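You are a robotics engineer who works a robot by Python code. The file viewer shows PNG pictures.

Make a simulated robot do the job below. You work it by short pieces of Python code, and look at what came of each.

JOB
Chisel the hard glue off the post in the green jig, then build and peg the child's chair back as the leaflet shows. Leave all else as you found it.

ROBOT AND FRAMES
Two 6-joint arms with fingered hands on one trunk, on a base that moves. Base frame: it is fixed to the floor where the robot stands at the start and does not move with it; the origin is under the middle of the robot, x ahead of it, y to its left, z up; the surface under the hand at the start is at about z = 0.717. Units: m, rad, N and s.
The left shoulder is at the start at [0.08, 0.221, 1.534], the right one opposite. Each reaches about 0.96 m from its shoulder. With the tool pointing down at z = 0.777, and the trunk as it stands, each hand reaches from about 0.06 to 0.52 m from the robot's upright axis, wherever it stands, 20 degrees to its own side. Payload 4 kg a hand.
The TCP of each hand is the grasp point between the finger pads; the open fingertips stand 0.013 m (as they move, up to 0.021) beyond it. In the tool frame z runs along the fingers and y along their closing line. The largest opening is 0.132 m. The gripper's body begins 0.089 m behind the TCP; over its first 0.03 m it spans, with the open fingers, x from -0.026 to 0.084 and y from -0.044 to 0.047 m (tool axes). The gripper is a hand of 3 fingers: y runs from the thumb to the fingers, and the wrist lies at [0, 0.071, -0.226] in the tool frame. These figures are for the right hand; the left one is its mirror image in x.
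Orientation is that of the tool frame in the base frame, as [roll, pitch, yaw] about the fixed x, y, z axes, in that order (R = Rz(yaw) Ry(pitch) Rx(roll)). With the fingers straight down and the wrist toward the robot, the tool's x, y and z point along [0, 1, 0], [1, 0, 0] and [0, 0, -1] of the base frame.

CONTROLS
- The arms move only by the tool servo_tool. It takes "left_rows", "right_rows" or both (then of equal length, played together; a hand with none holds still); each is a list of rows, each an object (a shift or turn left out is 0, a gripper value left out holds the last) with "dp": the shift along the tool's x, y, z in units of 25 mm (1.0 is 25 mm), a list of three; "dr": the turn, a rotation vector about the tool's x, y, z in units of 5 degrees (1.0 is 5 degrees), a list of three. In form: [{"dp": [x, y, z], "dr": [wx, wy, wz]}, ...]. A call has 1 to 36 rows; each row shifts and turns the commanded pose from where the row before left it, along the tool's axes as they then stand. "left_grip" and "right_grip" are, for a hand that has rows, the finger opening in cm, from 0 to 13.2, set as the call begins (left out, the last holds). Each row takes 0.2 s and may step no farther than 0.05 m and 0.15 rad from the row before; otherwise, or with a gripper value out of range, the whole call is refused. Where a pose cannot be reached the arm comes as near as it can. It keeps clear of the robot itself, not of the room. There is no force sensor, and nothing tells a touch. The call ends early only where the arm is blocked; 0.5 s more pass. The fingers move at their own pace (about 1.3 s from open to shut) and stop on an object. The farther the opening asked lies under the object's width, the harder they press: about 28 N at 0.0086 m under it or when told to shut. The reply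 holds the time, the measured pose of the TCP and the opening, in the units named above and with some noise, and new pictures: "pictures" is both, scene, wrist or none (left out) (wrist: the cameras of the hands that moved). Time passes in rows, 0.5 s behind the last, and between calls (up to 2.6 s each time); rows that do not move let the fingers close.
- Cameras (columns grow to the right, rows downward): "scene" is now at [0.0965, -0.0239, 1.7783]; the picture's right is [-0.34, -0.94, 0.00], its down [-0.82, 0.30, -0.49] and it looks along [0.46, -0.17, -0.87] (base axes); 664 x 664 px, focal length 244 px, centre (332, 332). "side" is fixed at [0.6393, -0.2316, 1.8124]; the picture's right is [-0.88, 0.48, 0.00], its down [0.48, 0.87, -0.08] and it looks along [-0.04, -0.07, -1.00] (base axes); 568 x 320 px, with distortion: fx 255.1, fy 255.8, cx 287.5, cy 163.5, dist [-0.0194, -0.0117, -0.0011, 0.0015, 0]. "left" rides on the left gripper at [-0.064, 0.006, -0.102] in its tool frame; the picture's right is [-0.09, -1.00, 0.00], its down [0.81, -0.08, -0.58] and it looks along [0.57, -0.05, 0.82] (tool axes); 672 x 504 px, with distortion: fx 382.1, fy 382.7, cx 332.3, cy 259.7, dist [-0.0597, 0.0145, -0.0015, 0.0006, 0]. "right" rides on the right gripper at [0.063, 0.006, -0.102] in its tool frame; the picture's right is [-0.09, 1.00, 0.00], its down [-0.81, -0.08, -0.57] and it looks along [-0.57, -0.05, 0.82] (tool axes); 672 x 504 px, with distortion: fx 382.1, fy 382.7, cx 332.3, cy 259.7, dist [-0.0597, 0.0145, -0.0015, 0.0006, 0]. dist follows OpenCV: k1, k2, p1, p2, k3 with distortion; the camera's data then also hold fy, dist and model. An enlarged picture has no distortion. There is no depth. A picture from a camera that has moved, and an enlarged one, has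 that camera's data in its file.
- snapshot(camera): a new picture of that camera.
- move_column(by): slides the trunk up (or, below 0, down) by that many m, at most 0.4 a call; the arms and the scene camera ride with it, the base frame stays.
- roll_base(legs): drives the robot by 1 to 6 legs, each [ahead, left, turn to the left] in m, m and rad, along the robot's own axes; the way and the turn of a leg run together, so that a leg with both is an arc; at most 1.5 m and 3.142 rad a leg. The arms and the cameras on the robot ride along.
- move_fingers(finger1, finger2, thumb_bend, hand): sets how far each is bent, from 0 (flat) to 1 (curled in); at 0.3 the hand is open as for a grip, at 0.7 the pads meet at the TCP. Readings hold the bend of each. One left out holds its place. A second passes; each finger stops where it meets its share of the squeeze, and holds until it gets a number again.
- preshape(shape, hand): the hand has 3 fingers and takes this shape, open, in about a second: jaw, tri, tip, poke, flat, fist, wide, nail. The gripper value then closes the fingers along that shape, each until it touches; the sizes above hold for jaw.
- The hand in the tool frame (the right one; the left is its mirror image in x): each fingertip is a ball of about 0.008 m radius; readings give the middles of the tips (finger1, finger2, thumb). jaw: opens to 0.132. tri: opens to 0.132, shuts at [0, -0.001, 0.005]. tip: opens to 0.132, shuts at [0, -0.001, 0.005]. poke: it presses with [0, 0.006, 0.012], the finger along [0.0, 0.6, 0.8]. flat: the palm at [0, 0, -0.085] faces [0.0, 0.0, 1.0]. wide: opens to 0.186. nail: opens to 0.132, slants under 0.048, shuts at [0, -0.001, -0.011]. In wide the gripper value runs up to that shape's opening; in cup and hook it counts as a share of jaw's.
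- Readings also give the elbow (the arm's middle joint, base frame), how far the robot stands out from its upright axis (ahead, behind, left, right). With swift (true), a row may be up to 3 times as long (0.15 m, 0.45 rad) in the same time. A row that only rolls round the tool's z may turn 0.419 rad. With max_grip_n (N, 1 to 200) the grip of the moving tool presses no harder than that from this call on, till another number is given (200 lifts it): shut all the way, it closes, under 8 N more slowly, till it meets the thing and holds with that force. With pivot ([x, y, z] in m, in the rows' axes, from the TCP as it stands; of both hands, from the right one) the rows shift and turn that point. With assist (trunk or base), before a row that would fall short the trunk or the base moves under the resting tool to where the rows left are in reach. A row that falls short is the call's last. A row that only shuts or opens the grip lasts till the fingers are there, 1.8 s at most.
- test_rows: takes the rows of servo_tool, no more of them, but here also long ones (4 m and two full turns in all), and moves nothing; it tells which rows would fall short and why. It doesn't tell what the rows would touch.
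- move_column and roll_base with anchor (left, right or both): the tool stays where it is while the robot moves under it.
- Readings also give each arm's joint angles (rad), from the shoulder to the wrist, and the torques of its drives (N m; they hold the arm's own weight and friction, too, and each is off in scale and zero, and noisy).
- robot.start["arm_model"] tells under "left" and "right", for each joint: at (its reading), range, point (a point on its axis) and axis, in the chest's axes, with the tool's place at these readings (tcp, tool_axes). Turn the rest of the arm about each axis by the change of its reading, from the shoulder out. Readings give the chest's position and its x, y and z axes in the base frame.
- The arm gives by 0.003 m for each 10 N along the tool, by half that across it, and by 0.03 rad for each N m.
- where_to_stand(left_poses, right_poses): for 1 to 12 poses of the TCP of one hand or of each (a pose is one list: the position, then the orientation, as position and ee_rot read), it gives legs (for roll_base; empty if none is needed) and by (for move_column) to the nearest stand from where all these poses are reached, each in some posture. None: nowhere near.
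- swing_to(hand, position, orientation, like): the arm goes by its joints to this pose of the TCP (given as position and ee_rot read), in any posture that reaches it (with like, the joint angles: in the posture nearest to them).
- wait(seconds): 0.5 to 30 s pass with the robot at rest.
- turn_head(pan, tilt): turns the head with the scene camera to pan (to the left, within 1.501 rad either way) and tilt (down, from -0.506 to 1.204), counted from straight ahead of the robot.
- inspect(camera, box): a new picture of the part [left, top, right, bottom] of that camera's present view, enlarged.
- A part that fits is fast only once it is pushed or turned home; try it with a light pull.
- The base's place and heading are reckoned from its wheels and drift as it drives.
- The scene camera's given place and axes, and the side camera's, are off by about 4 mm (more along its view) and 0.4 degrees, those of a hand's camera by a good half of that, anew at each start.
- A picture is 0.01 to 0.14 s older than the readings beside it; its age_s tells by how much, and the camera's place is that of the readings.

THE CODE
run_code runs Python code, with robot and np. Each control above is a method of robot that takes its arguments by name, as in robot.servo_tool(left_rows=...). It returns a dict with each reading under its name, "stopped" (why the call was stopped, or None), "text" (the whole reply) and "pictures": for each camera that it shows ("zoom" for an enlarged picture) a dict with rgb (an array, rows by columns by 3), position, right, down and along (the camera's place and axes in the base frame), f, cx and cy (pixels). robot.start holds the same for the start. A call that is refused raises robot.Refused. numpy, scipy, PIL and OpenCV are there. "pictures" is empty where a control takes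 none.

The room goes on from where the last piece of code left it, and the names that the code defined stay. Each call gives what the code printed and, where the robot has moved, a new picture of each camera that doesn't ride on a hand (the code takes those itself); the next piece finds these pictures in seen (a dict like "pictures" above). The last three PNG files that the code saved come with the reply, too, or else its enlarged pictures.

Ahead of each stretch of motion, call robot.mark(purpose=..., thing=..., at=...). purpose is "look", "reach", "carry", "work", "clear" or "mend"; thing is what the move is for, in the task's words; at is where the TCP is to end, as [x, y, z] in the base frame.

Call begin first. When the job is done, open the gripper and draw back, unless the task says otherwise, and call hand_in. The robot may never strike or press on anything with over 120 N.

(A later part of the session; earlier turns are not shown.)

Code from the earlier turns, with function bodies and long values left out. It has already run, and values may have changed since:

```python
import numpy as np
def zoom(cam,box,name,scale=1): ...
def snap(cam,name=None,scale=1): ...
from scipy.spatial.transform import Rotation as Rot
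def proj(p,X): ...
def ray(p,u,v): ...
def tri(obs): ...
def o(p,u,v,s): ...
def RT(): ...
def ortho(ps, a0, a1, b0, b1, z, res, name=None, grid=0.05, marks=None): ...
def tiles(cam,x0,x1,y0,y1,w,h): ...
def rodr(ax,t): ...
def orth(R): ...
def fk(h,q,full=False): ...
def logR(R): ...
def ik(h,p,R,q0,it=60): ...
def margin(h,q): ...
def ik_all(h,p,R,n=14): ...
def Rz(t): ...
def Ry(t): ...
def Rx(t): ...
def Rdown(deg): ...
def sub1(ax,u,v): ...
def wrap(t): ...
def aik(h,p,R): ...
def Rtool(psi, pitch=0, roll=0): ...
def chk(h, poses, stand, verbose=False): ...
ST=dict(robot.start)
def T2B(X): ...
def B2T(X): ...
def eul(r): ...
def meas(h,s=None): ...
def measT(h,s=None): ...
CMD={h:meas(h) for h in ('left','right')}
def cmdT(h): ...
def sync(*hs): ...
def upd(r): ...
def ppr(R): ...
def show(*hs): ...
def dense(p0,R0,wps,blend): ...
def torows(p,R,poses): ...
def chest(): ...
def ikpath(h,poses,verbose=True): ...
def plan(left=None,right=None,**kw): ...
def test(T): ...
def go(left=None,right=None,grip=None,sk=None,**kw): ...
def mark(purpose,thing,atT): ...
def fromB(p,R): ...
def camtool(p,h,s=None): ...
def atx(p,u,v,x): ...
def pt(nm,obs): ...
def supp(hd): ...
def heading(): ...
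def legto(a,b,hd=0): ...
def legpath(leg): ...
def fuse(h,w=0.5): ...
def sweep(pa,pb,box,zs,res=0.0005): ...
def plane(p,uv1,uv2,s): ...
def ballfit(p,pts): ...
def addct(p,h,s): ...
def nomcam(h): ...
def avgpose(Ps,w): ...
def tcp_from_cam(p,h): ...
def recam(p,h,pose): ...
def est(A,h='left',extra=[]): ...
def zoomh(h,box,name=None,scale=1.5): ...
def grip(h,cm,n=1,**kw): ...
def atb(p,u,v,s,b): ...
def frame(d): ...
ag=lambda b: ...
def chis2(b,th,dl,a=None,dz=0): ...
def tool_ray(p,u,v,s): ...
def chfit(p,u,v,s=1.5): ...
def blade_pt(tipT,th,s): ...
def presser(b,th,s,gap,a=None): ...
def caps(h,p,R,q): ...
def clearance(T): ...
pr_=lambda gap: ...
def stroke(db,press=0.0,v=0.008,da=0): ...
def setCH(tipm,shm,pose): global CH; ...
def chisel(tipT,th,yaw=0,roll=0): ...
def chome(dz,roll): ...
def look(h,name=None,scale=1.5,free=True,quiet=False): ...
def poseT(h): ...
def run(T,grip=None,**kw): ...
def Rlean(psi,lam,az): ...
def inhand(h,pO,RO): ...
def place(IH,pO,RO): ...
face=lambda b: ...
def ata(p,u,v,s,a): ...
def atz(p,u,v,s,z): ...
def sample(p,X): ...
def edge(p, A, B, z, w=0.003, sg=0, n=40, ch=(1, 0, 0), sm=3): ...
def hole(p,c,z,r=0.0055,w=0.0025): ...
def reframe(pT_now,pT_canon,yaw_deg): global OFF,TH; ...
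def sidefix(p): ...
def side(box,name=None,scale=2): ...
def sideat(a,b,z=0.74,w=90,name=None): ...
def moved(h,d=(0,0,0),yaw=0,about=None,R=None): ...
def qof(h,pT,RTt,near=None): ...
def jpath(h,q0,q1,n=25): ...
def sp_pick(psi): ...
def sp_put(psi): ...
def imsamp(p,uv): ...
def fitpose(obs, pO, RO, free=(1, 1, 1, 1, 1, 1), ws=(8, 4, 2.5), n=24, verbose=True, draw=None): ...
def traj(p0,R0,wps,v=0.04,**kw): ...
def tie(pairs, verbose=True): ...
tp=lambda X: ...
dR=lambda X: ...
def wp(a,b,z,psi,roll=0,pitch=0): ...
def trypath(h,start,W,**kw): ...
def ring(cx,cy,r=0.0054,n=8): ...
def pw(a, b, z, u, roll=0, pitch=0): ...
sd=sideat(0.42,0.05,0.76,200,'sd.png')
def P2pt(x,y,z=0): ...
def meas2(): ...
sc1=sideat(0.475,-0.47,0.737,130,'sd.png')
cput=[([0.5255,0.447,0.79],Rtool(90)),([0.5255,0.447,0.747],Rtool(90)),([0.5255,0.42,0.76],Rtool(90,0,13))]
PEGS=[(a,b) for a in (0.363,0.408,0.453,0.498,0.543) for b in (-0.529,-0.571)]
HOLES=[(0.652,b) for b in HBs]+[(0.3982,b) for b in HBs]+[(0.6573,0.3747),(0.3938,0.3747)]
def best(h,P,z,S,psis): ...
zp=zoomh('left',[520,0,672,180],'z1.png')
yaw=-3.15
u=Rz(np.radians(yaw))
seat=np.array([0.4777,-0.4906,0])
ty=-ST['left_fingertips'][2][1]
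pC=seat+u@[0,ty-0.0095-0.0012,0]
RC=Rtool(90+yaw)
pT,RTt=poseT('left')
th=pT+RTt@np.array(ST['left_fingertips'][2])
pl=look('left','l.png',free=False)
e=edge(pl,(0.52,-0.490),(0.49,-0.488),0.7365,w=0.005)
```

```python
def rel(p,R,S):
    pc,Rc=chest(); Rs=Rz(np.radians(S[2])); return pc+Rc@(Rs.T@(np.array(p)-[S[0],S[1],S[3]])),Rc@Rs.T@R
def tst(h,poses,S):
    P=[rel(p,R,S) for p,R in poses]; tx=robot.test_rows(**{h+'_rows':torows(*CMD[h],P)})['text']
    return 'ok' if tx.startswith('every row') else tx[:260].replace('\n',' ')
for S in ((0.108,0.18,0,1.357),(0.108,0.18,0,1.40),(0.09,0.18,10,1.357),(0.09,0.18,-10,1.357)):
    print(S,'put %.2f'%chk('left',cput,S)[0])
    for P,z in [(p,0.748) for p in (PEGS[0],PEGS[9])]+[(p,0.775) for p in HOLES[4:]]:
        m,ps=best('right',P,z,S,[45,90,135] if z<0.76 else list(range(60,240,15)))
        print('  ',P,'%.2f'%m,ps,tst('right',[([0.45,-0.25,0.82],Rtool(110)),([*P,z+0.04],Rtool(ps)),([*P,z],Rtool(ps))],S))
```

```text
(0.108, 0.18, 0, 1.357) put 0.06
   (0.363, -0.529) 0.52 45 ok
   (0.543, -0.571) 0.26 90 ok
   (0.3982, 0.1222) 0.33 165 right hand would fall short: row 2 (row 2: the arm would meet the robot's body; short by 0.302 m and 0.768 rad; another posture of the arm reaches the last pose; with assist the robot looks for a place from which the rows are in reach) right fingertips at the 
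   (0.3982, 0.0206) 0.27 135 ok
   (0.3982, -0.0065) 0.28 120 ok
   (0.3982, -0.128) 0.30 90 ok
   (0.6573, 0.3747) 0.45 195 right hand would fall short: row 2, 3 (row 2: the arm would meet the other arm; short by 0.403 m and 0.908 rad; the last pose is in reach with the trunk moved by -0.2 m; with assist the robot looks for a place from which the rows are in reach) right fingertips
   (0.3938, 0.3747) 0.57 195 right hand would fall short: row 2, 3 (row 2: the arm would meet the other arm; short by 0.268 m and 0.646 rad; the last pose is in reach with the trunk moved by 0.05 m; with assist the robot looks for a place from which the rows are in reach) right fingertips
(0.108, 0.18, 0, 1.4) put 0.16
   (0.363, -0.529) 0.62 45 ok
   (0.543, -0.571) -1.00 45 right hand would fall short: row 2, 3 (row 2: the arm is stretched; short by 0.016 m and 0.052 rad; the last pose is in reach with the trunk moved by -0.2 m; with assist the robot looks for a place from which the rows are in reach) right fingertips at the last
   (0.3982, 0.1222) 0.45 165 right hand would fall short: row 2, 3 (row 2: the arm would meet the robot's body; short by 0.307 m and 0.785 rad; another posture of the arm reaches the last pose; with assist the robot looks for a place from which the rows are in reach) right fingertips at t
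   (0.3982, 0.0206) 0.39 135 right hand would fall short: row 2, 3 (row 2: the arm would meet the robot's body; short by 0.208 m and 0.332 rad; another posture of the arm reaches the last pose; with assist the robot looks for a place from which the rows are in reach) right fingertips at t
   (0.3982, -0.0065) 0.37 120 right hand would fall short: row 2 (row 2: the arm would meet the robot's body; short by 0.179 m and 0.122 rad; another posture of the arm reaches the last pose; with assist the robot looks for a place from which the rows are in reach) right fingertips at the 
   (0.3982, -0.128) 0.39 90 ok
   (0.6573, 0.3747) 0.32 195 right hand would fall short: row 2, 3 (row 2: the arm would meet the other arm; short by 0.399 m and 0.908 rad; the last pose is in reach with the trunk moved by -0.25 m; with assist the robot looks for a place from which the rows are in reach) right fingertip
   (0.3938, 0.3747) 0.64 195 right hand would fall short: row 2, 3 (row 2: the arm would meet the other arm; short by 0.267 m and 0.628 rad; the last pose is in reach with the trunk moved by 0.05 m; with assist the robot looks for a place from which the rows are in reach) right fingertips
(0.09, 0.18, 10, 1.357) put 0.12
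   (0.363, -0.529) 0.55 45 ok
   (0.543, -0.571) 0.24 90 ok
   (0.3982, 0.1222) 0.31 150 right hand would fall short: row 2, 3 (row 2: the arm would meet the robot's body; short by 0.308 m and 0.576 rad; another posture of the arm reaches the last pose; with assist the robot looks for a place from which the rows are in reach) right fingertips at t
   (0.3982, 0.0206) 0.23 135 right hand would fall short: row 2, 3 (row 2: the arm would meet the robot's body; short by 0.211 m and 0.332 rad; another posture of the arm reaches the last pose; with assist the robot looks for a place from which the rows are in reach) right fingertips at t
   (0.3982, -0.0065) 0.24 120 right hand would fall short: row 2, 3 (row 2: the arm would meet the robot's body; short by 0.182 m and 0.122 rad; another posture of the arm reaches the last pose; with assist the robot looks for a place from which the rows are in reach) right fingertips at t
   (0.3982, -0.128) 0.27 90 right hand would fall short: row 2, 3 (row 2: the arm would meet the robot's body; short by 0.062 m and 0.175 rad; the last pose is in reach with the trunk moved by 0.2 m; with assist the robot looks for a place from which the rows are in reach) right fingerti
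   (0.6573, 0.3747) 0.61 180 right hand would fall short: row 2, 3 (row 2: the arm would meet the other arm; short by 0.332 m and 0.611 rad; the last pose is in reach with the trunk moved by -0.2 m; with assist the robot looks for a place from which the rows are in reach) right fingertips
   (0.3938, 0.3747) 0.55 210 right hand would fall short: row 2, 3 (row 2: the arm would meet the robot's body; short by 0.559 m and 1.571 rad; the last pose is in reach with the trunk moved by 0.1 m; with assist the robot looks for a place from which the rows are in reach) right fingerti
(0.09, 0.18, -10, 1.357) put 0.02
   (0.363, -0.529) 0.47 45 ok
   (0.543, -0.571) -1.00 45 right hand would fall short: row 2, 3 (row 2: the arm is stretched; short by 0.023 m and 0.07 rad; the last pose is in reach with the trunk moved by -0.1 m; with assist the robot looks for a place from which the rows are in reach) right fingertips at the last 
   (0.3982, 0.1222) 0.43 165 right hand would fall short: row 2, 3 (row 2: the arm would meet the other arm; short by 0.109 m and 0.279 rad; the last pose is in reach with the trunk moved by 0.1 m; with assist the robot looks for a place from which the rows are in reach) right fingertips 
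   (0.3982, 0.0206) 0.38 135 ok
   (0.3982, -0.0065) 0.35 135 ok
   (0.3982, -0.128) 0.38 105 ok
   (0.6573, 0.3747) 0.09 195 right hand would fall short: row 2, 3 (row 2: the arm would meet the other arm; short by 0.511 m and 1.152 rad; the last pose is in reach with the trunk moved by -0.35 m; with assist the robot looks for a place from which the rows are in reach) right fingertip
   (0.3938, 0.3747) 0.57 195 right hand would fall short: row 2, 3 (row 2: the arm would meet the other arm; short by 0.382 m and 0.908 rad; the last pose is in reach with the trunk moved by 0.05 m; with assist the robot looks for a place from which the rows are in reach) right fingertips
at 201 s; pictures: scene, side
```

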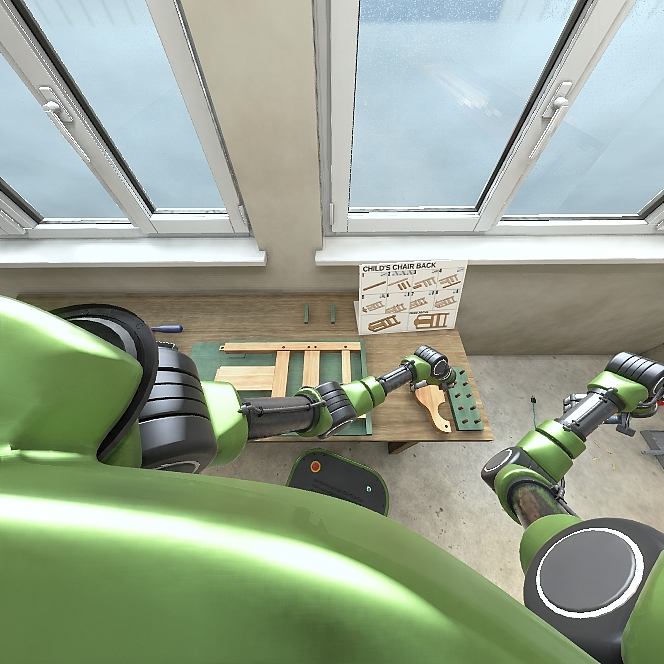

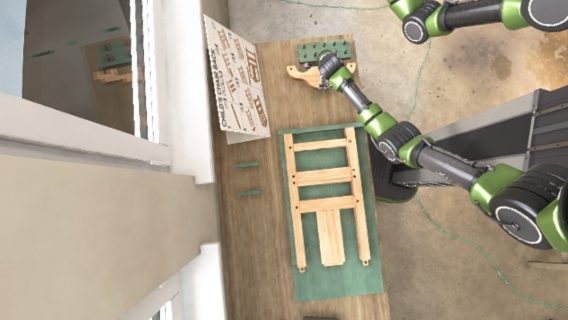

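```python
e=edge(pl,(0.52,-0.4894),(0.435,-0.4846),0.7365,w=0.0015)
c1=atz(pl,846,127,1.5,0.7365); c2=atz(pl,684,526,1.5,0.7365); print(c1,c2,np.linalg.norm(c1-c2))
OC=(c1+c2)/2; RCr=Rz(np.radians(-3.25)); hC=np.array([*hole(pl,atz(pl,577,688,1.5,0.7365),0.7365,r=0.005)[0],0.7365]); print('hole',RCr.T@(hC-OC))
def cseg(pts):
    P=[atz(pl,u,v,1.5,0.7365) for u,v in pts]; out=[]
    for A,B in zip(P[:-1],P[1:]):
        e=edge(pl,A[:2],B[:2],0.7365,w=0.0015,n=12); out.append((tuple(RCr.T@(np.array([*e[0],0.7365])-OC)),tuple(RCr.T@(np.array([*e[1],0.7365])-OC))))
    return out
segC=cseg([(840,143),(775,305)])+cseg([(730,410),(688,516)])+cseg([(322,6),(296,38),(273,74),(253,116),(240,158),(233,198)])+cseg([(262,408),(277,440),(299,472),(327,502),(360,527),(398,551)])+cseg([(835,122),(790,104)])+cseg([(678,526),(640,529)])+cseg([(623,667),(607,708)])+cseg([(598,714),(560,713)])
hc=RCr.T@(hC-OC); segC+=ring(hc[0],hc[1],0.0052,6)
IHC=inhand('left',OC,RCr); print(IHC[0])
S4=(0.071,0.32,-20); leg=legto(*S4); print(leg,legpath(leg))
cT=B2T(ST['chest position']); db=S4[1]-cT[1]
mark('carry','crest',[0.5255,0.447,0.747])
p0,R0=cmdT('left')
T=plan(left=[(p0+[0,0.003,0.03],R0),(p0+[0.005,0.03,0.07],R0),([0.527,0.447-db,0.805],Rtool(90.2))],v=0.04,acc=0.2,blend=0.03); test(T)
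run(T)
pl=look('left'); pT,RTt=poseT('left')
PC,RC1=fitpose([(pl,segC)],pT+RTt@IHC[0],RTt@IHC[1],n=8,ws=(12,8,4,2.5),verbose=False,draw=['l.png']); print(PC,Rot.from_matrix(RC1).as_euler('xyz',degrees=True))
```

```text
[ 0.527  -0.4897  0.7365] [ 0.4312 -0.4845  0.7365] 0.09590418094433671
hole [-0.1321  0.0126  0.    ]
[ 0.0001 -0.0523 -0.002 ]
[-0.13501893303203172, 0.36455109480308995, 0.0033825954537607394] [0.361, 0.361, 0.361, 0.361, 0.361, 0.36, 0.36, 0.36, 0.36, 0.36, 0.359]
   left 18 rows; margins [1.15 0.95 0.54 2.14 0.22 0.53] elbow min 0.99 jump 0.14 end [ 0.4  -0.2   2.02  0.72 -1.79  1.7 ]
  test: every row is in reach
left fingertips at the last pose, as now bent (base frame): [[0.542, -0.106, 0.797], [0.519, -0.097, 0.797], [0.484, -0.206, 0.8]]
  left at [0.5297 0.0571 0.8033] [89.84  0.08 -0.08] dev mm [ 2.7  0.7 -1.7] deg [ 0.08  0.08 -0.36] tq [-0.78  4.97 10.83  0.61  0.1   0.12] w 0.1006
[0.5291 0.005  0.8056] [-0.8508 -0.0179 -0.2267]
at 205 s; pictures: scene, side, l.png
```

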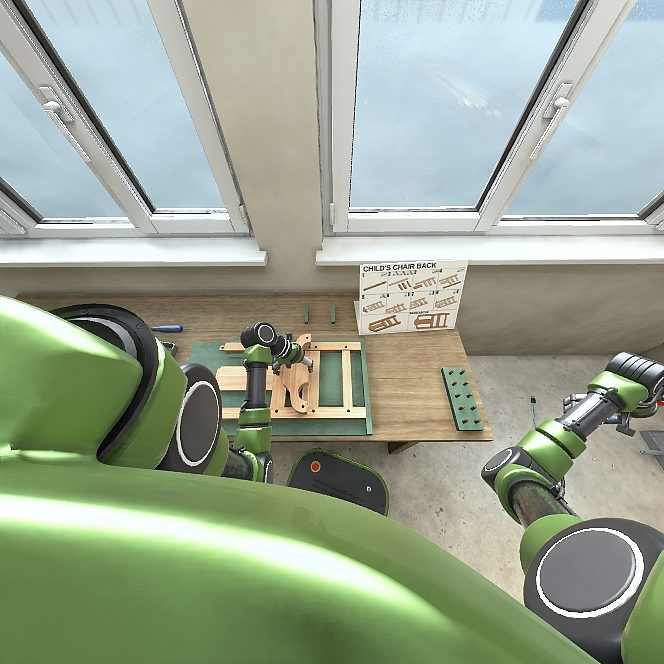

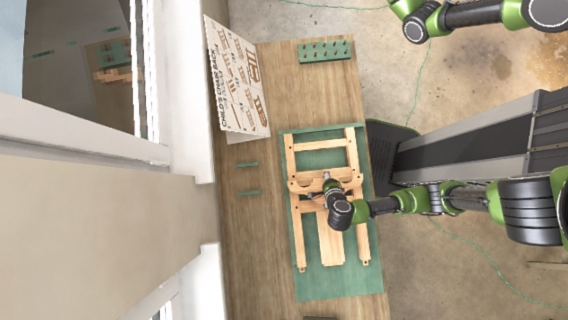

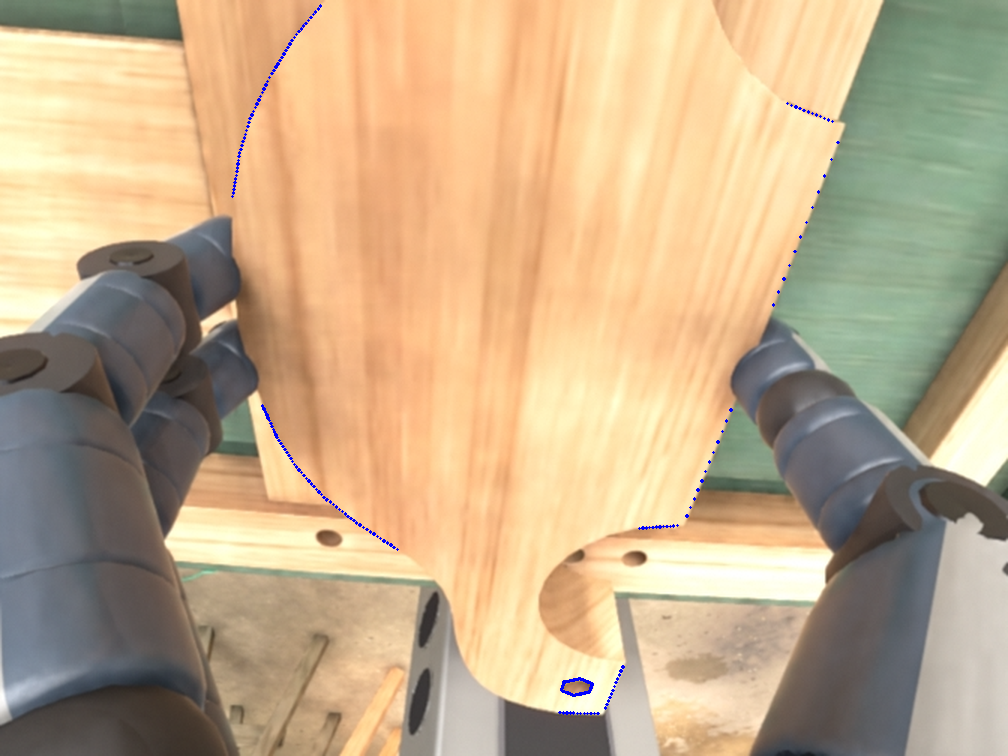

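```python
r=upd(robot.roll_base(legs=[leg])); print(r['text'][:60]); sync(); show()
pl=look('left'); pT,RTt=poseT('left')
PC,RC1=fitpose([(pl,segC)],pT+RTt@IHC[0],RTt@IHC[1],n=8,ws=(8,4,2.5),verbose=False,draw=['l.png']); print(PC,Rot.from_matrix(RC1).as_euler('xyz',degrees=True))
IHC=inhand('left',PC,RC1)
sd=sideat(0.525,0.38,0.77,130,'sd.png')
for x in (-0.132,0.132):
    c=PC+RC1@[x,0.0126,0]; print(np.round(c,4),hole(sd,c,c[2],r=0.0052,w=0.005))
```

```text
t: 208.4
left_position: [0.659, 0.2063, 0.8034]
left_ee_rot:
left T [0.5223 0.448  0.8034] [90.04  0.06  0.03] w 0.1006 dev mm [0. 0. 0.] deg [0. 0. 0.] q [ 0.41 -0.2   2.02  0.72 -1.8   1.69]
right T [ 0.3416 -0.3971  0.8977] [64.66  0.11 -0.21] w 0.0545 dev mm [0. 0. 0.] deg [0. 0. 0.] q [ 0.6   0.42  1.54 -0.6  -1.58 -2.2 ]
 t 208.4 chestT [0.0685 0.3214 1.3565] hd -20.27
  left at [0.5221 0.4482 0.8031] [90.06  0.1   0.07] dev mm [-0.2  0.2 -0.3] deg [-0.04  0.05  0.02] tq [-0.29  4.9  11.26  0.69  0.09  0.1 ] w 0.1006
[0.5224 0.3959 0.8049] [-0.5334  0.1958 -0.2024]
Traceback (most recent call last):
  File "code147", line 5, in <module>
    sd=sideat(0.525,0.38,0.77,130,'sd.png')
  File "code78", line 20, in sideat
    u,v=proj(sidefix(ps),T2B([a,b,z])); h_=w*320/568; u=min(max(u,w/2),568-w/2); v=min(max(v,h_/2),320-h_/2)
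             ~~~~~~~^^^^
  File "code78", line 12, in sidefix
    q=dict(p); q['position']=T2B(RS@p['position']+tS)
TypeError: 'int' object is not iterable
at 208 s; pictures: scene, side, l.png
```

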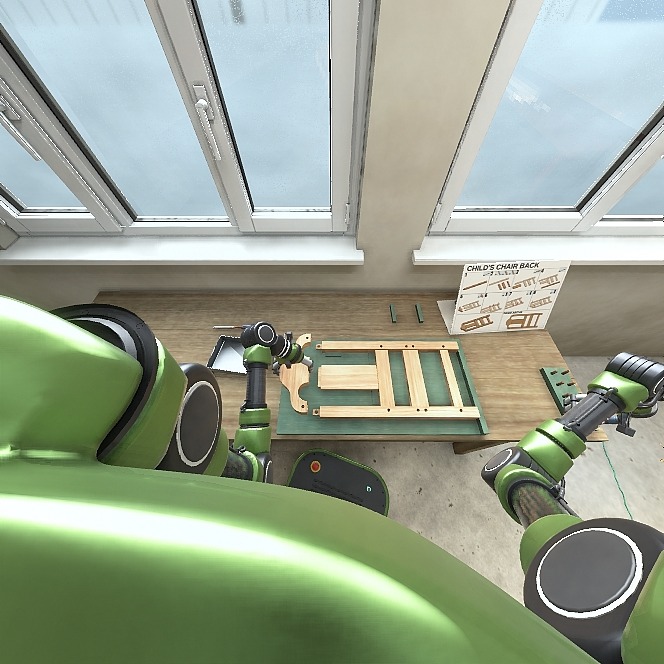

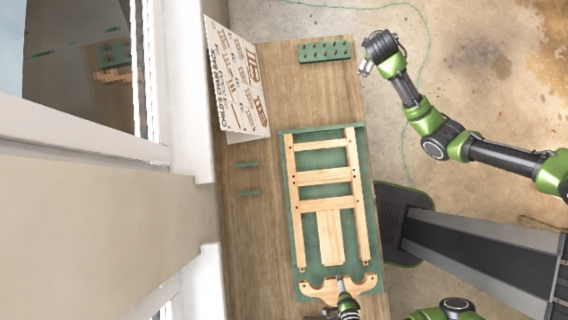

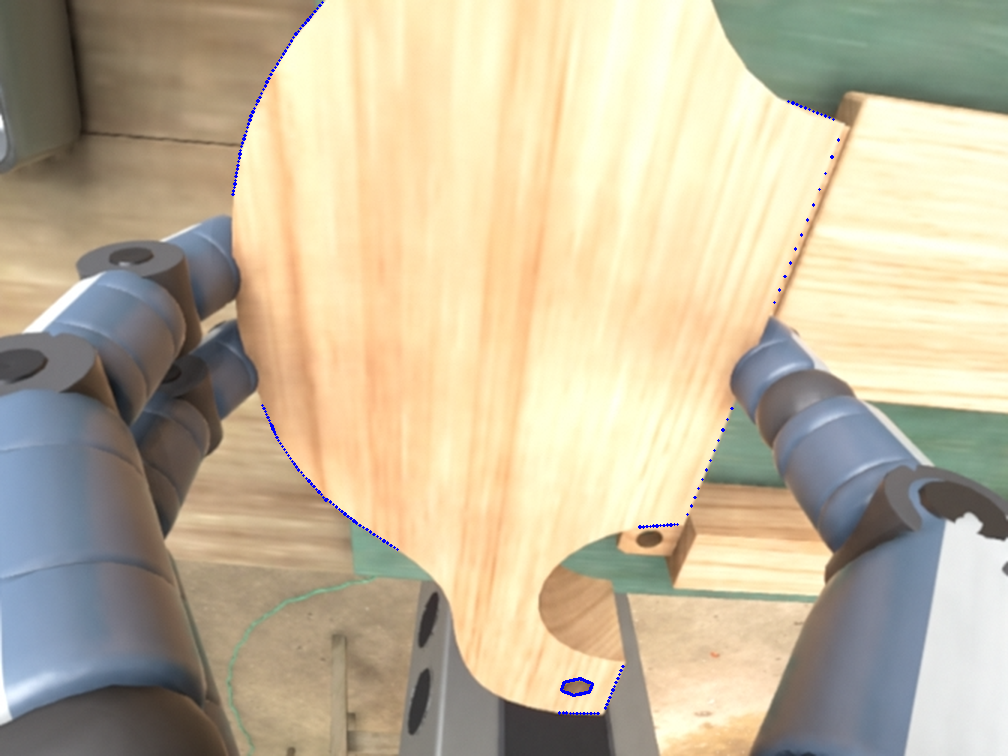

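```python
_PS=snap('side')
def sideat(a,b,z=0.74,w=90,name=None):
    u,v=proj(sidefix(_PS),T2B([a,b,z])); h_=w*320/568; u=min(max(u,w/2),568-w/2); v=min(max(v,h_/2),320-h_/2)
    return side([u-w/2,v-h_/2,u+w/2,v+h_/2],name)
sd=sideat(0.525,0.38,0.77,130,'sd.png')
prs=[]
for x in (-0.132,0.132):
    c=PC+RC1@[x,0.0126,0]; h_=hole(sd,c,c[2],r=0.0052,w=0.005); h_=hole(sd,h_[0],c[2],r=0.0052); print(np.round(c,4),h_); prs.append((c,h_[0]))
print(hole(sd,(0.3938,0.3747),0.7385),hole(sd,(0.6573,0.3747),0.7385))
print('hand: tenon hole',hole(pl,atz(pl,650,539,1.5,0.7385),0.7385),'splat corner',atz(pl,861,95,1.5,0.7392))
tt=tie(prs)
```

```text
[0.3905 0.409  0.8052] (array([0.3932, 0.4153]), 0.0051, 42)
[0.6545 0.4081 0.8043] (array([0.6577, 0.4162]), 0.00505, 43)
(array([0.3938, 0.375 ]), 0.00584, 39) (array([0.6572, 0.3747]), 0.00585, 45)
hand: tenon hole (array([0.3924, 0.37  ]), 0.00572, 43) splat corner [0.5703 0.3563 0.7392]
shift mm [-3.  -7.2] yaw -0.41 res [[0.3, -0.0], [-0.3, 0.0]]
at 208 s; pictures: sd.png
```

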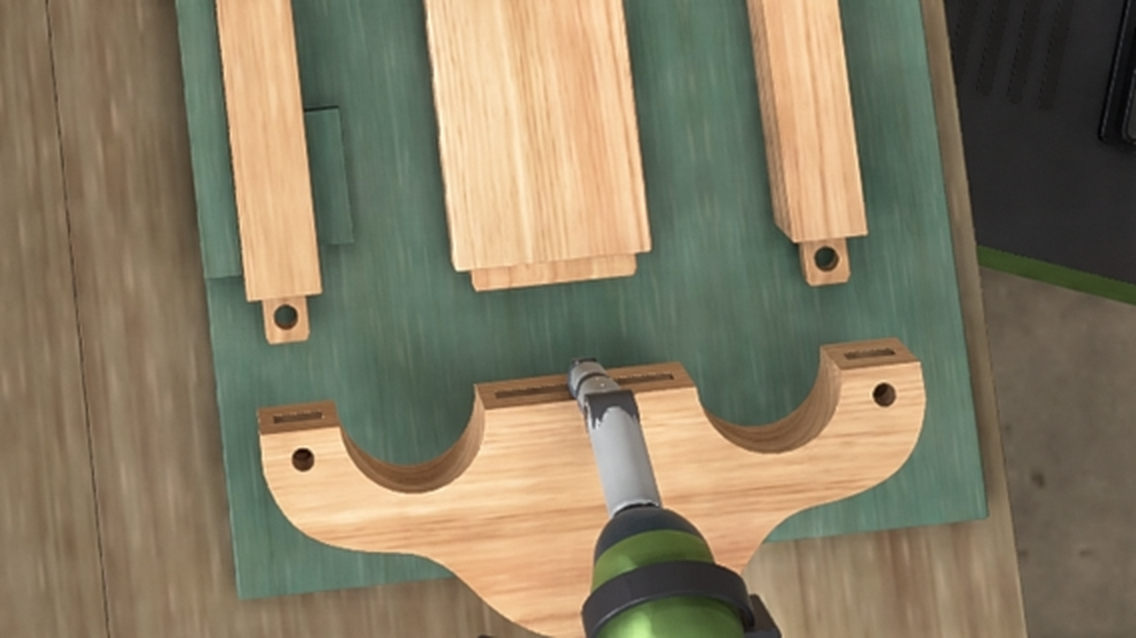

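```python
reframe([0.5228,0.3942,0],[0.5255,0.40,0],-0.35)
tg=place(IHC,[0.5255,0.3930,0.7480],np.eye(3)); print(cmdT('left')[0],tg[0],ppr(tg[1]))
go(left=[(tg[0]+[0,0.002,0.025],tg[1]),tg],v=0.014,blend=0.01)
pl=look('left',free=False); pT,RTt=poseT('left')
PC,RC1=fitpose([(pl,segC)],pT+RTt@IHC[0],RTt@IHC[1],n=8,ws=(8,4,2.5),verbose=False,draw=['l.png']); print(PC,Rot.from_matrix(RC1).as_euler('xyz',degrees=True))
def crestholes(b):
    sd=sideat(0.525,0.38,0.75,130,'sd.png'); out=[]
    for a in (0.3935,0.6575):
        h_=hole(sd,(a,b),0.7485,r=0.0052,w=0.004); out.append(hole(sd,h_[0],0.7485,r=0.0052))
    print(out); return sd
sd=crestholes(0.4056)
```

```text
[0.5245 0.454  0.8032] [0.525  0.4452 0.7468] [90.2502 -0.1113 -0.473 ]
  left at [0.5259 0.4448 0.7469] [90.37 -0.28 -0.54] dev mm [ 0.9 -0.4  0.2] deg [ 0.07 -0.17  0.12] tq [ 0.25  3.96 11.09  0.7   0.02  0.06] w 0.1006
[0.5264 0.3926 0.7482] [-0.056  -0.0713  0.1405]
[(array([0.3942, 0.4057]), 0.00517, 43), (array([0.6586, 0.4066]), 0.00505, 44)]
at 210 s; pictures: scene, side, l.png, sd.png
```

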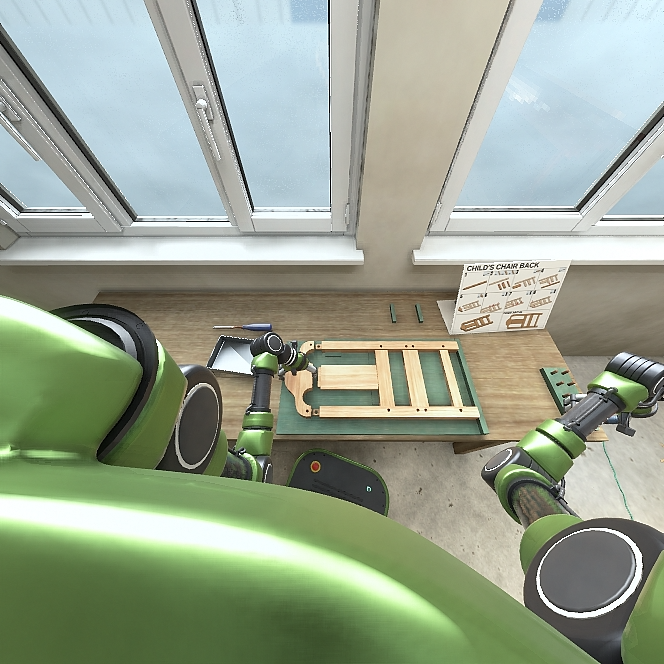

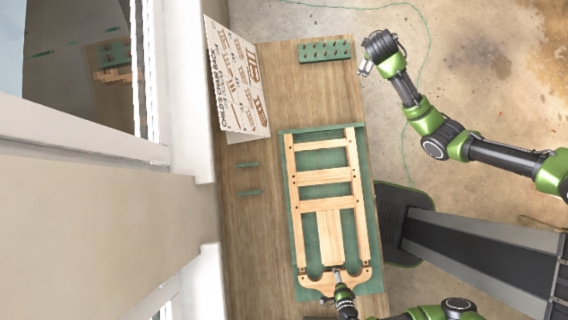

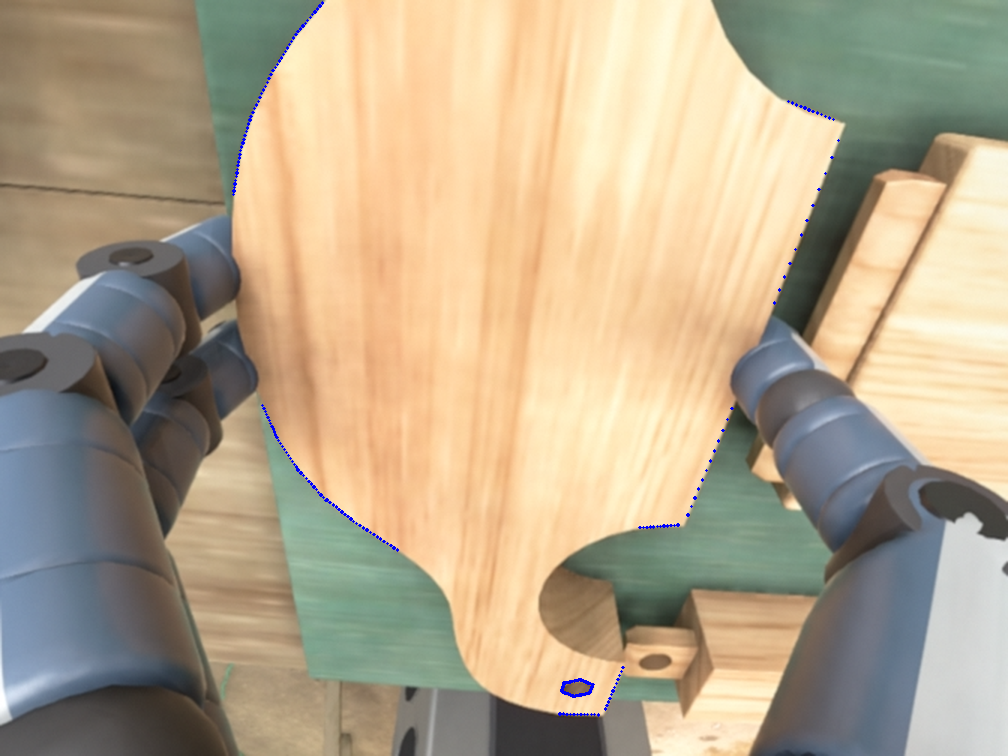

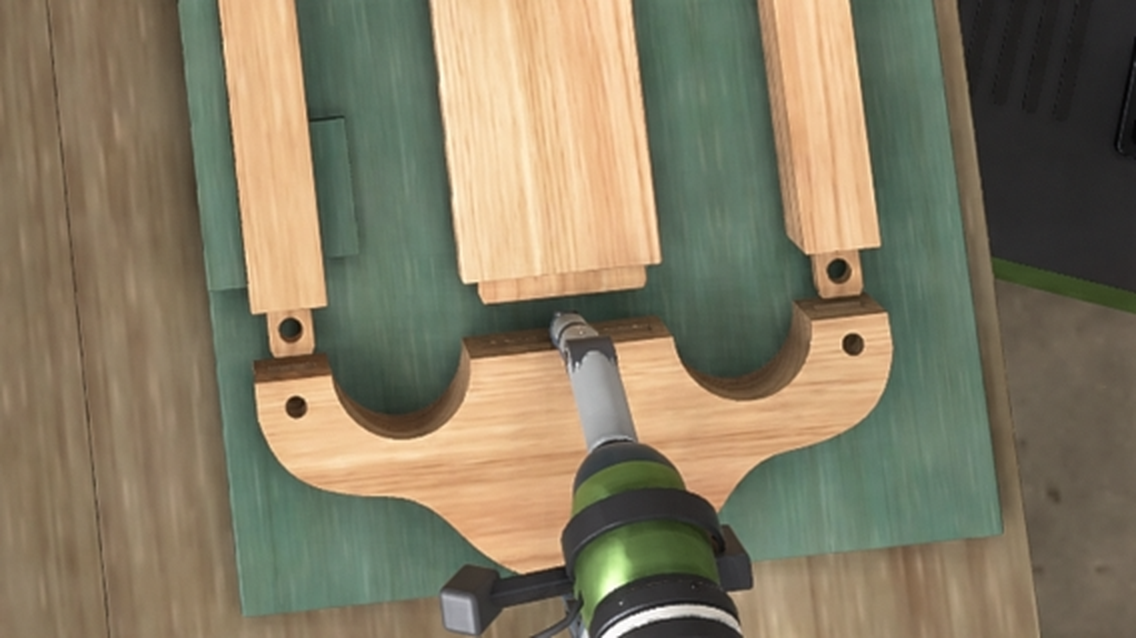

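```python
mark('work','crest',[0.525,0.412,0.754])
go(left=[moved('left',(-0.0009,0,0),yaw=-0.25)],v=0.003)
pL,RL=cmdT('left'); fc=pL+RL@[0,0.0625,0.0055]
w1=moved('left',(0,0,-0.003),about=fc,R=Rx(np.radians(-10)))
print(ppr(w1[1]),'thumb z',(w1[0]+w1[1]@[0,-0.0635,0.0045])[2],'finger',w1[0]+w1[1]@[0,0.0625,0.0055])
w2=(w1[0]+[0,-0.0145,0],w1[1])
T1=plan(left=[w1],v=0.01,w=0.06)['left']
T2=traj(*T1[-1],[(T2B(w2[0]),RT()@w2[1])],v=0.004)
run({'left':[CMD['left']]+T1+T2},grip={'left':10.9})
pl=look('left','l.png',free=False)
sd=crestholes(0.394)
```

```text
[90.0195 -0.1095  9.527 ] thumb z 0.7606386397394477 finger [0.5241 0.5078 0.7388]
  left at [0.5234 0.4318 0.7551] [89.94 -0.19  9.32] dev mm [-0.7 -0.8  0.6] deg [ 0.2  -0.08 -0.07] tq [-0.22  4.18  9.03  0.87 -0.09  0.04] w 0.1054
[(array([0.3929, 0.3915]), 0.00511, 44), (array([0.6573, 0.3898]), 0.00511, 44)]
at 214 s; pictures: scene, side, l.png, sd.png
```

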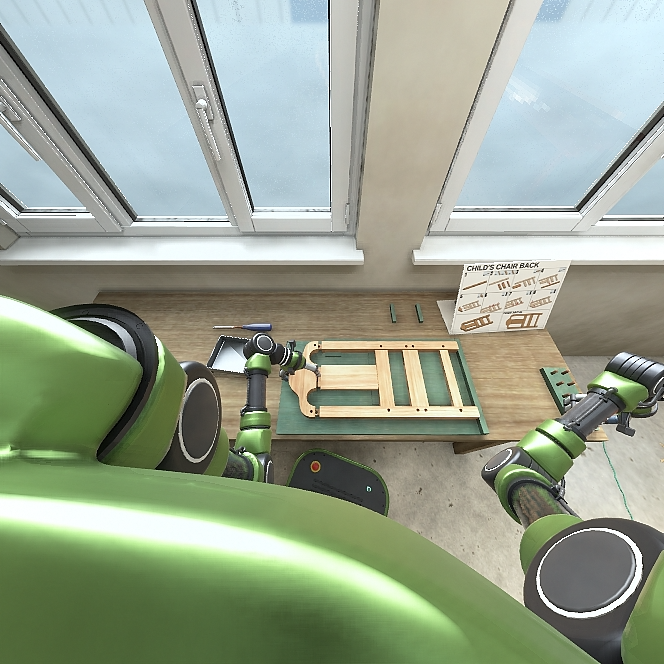

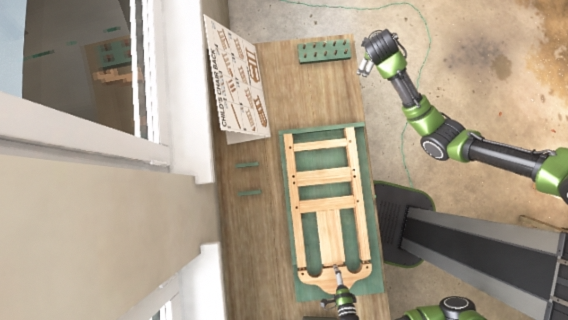

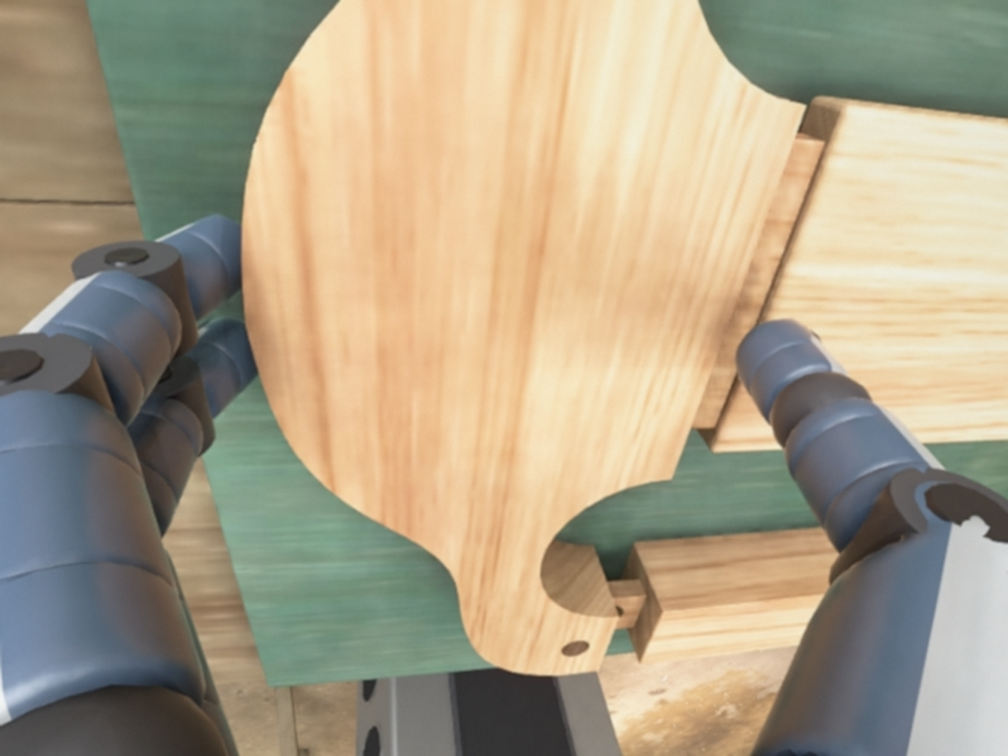

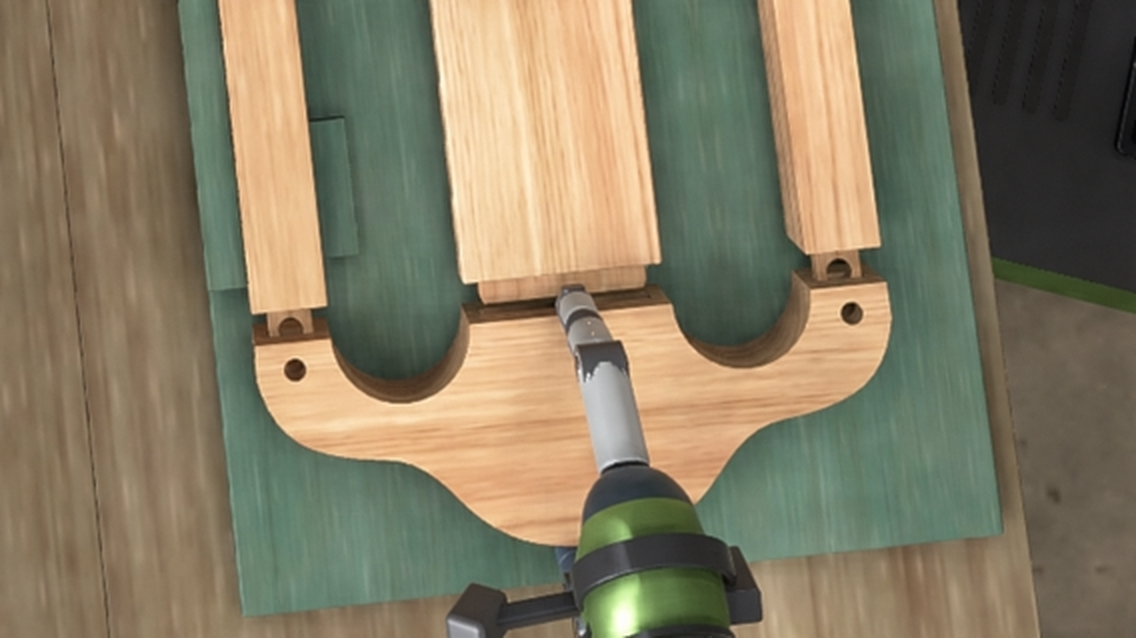

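```python
go(left=[moved('left',(0,-0.0215,0))],v=0.004)
pl=look('left','l.png',free=False); print(ST['left_fingertips'])
sd=crestholes(0.375)
s6=sideat(0.52,0.13,0.75,130,'sd2.png')
print([hole(s6,c,0.7485)[0] for c in ((0.398,0.1222),(0.652,0.1222))])
```

```text
left at [0.5232 0.4113 0.7547] [90.07 -0.32  9.15] dev mm [-0.9  0.3  0.1] deg [ 0.38 -0.21  0.05] tq [-2.26  3.49  9.03  1.37 -0.01  0.07] w 0.1068
[[-0.0117, 0.0619, 0.0064], [0.0118, 0.0616, 0.005], [-0.0003, -0.061, 0.0037]]
[(array([0.3926, 0.3752]), 0.00503, 39), (array([0.6572, 0.3751]), 0.00509, 42)]
[array([0.398 , 0.1223]), array([0.6521, 0.1221])]
at 216 s; pictures: scene, side, l.png, sd.png, sd2.png
```

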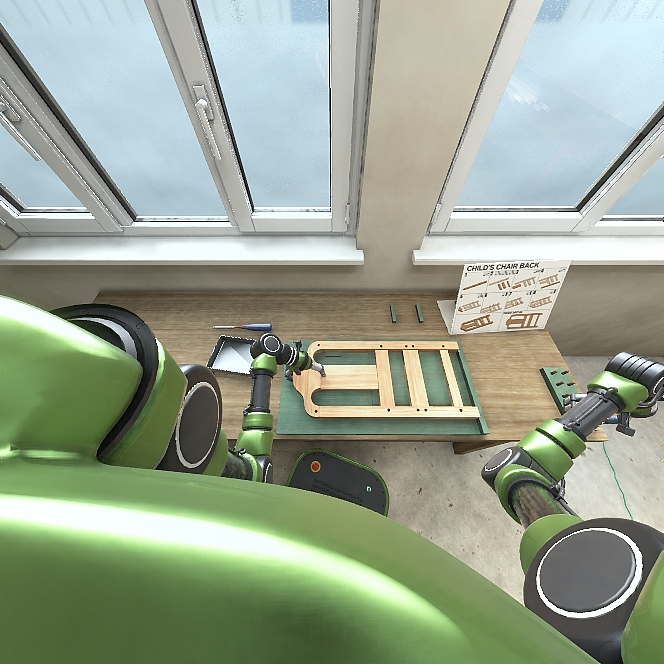

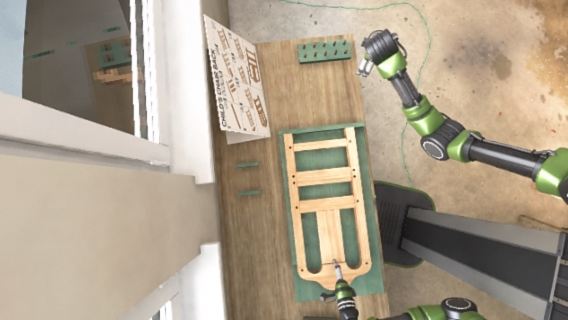

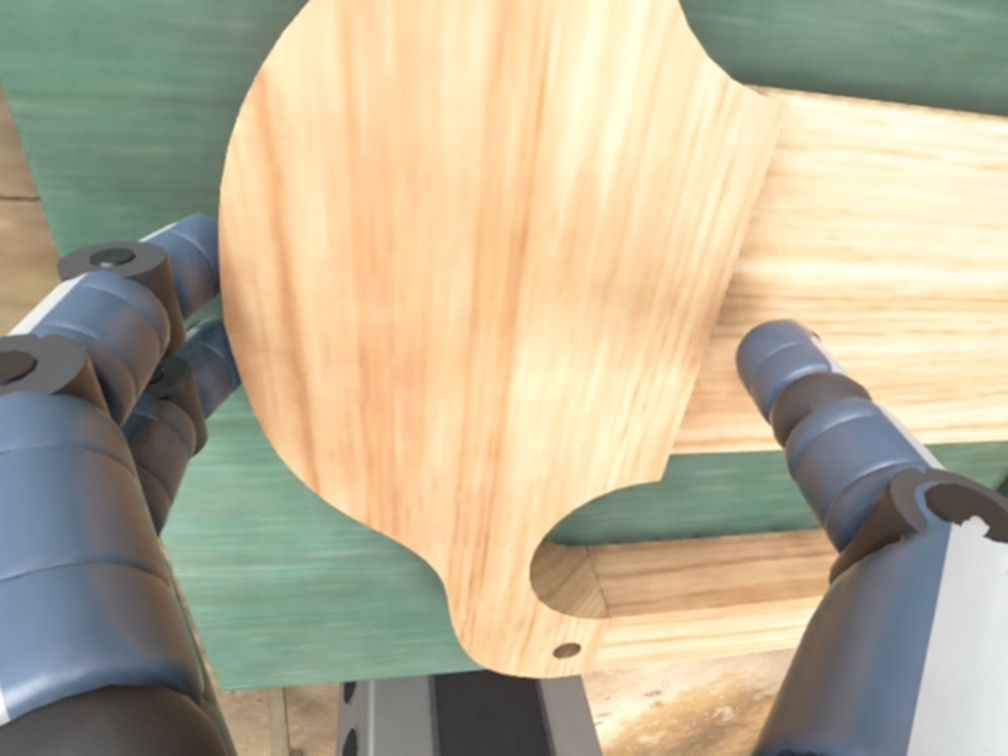

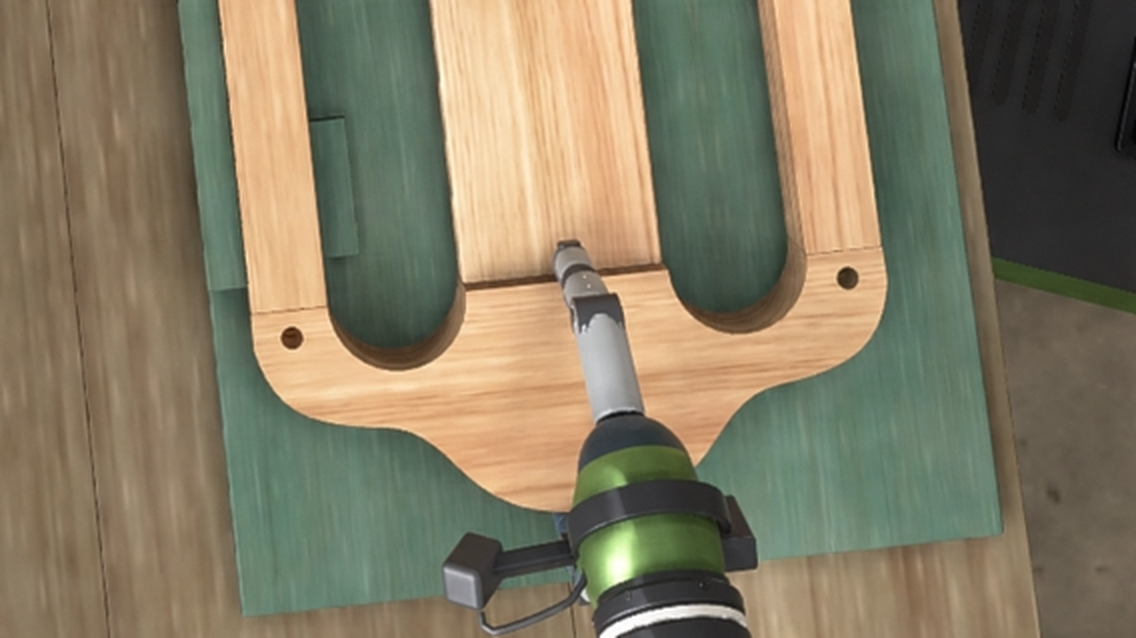

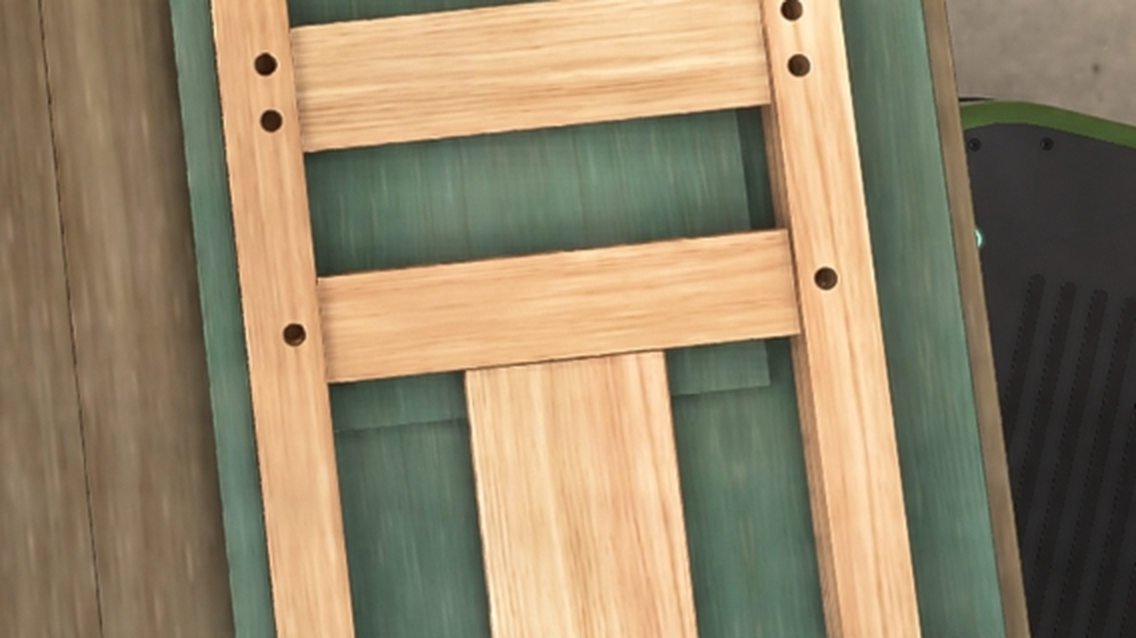

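```python
pT,RTt=poseT('left'); cT_=B2T(pl['position'])
def tplane(p,h,uv,x):
    pT,RTt=poseT(h); c=B2T(p['position']); dd=atz(p,*uv,1.5,0.70)-c; t=(x+(pT-c)@RTt[:,0])/(dd@RTt[:,0]); return np.round(RTt.T@(c+t*dd-pT),4)
for w,d in ((0.107,dict(ball=(785,360),kn=(822,408),kn2=(955,505),fb=(200,255),f1=(113,258),f2=(10,365))),(0.055,dict(ball=(672,352),kn=(735,398),kn2=(915,485),fb=(330,265),f1=(220,260),f2=(62,355))),(0.0335,dict(ball=(625,350),kn=(680,395),kn2=(875,472),fb=(385,275),f1=(290,259),f2=(128,346)))):
    print(w,'thumb',[tplane(pl,'left',d[k],x)[1:].tolist() for k,x in (('ball',0),('kn',-0.002),('kn2',-0.011))],'finger',[tplane(pl,'left',d[k],x)[1:].tolist() for k,x in (('fb',-0.012),('f1',-0.021),('f2',-0.022))])
zc=zoom('scene',[255,335,335,415],'z1.png',1.5)
```

```text
0.107 thumb [[-0.0628, 0.0037], [-0.0606, -0.0167], [-0.0594, -0.0503]] finger [[0.0611, 0.0053], [0.0629, -0.0185], [0.0567, -0.0501]]
0.055 thumb [[-0.0369, 0.003], [-0.0438, -0.0157], [-0.0558, -0.0468]] finger [[0.0352, 0.0055], [0.0469, -0.0162], [0.0526, -0.0474]]
0.0335 thumb [[-0.0265, 0.0022], [-0.0331, -0.0161], [-0.0511, -0.0447]] finger [[0.0238, 0.0029], [0.0365, -0.0136], [0.0464, -0.0445]]
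at 216 s; pictures: z1.png
```

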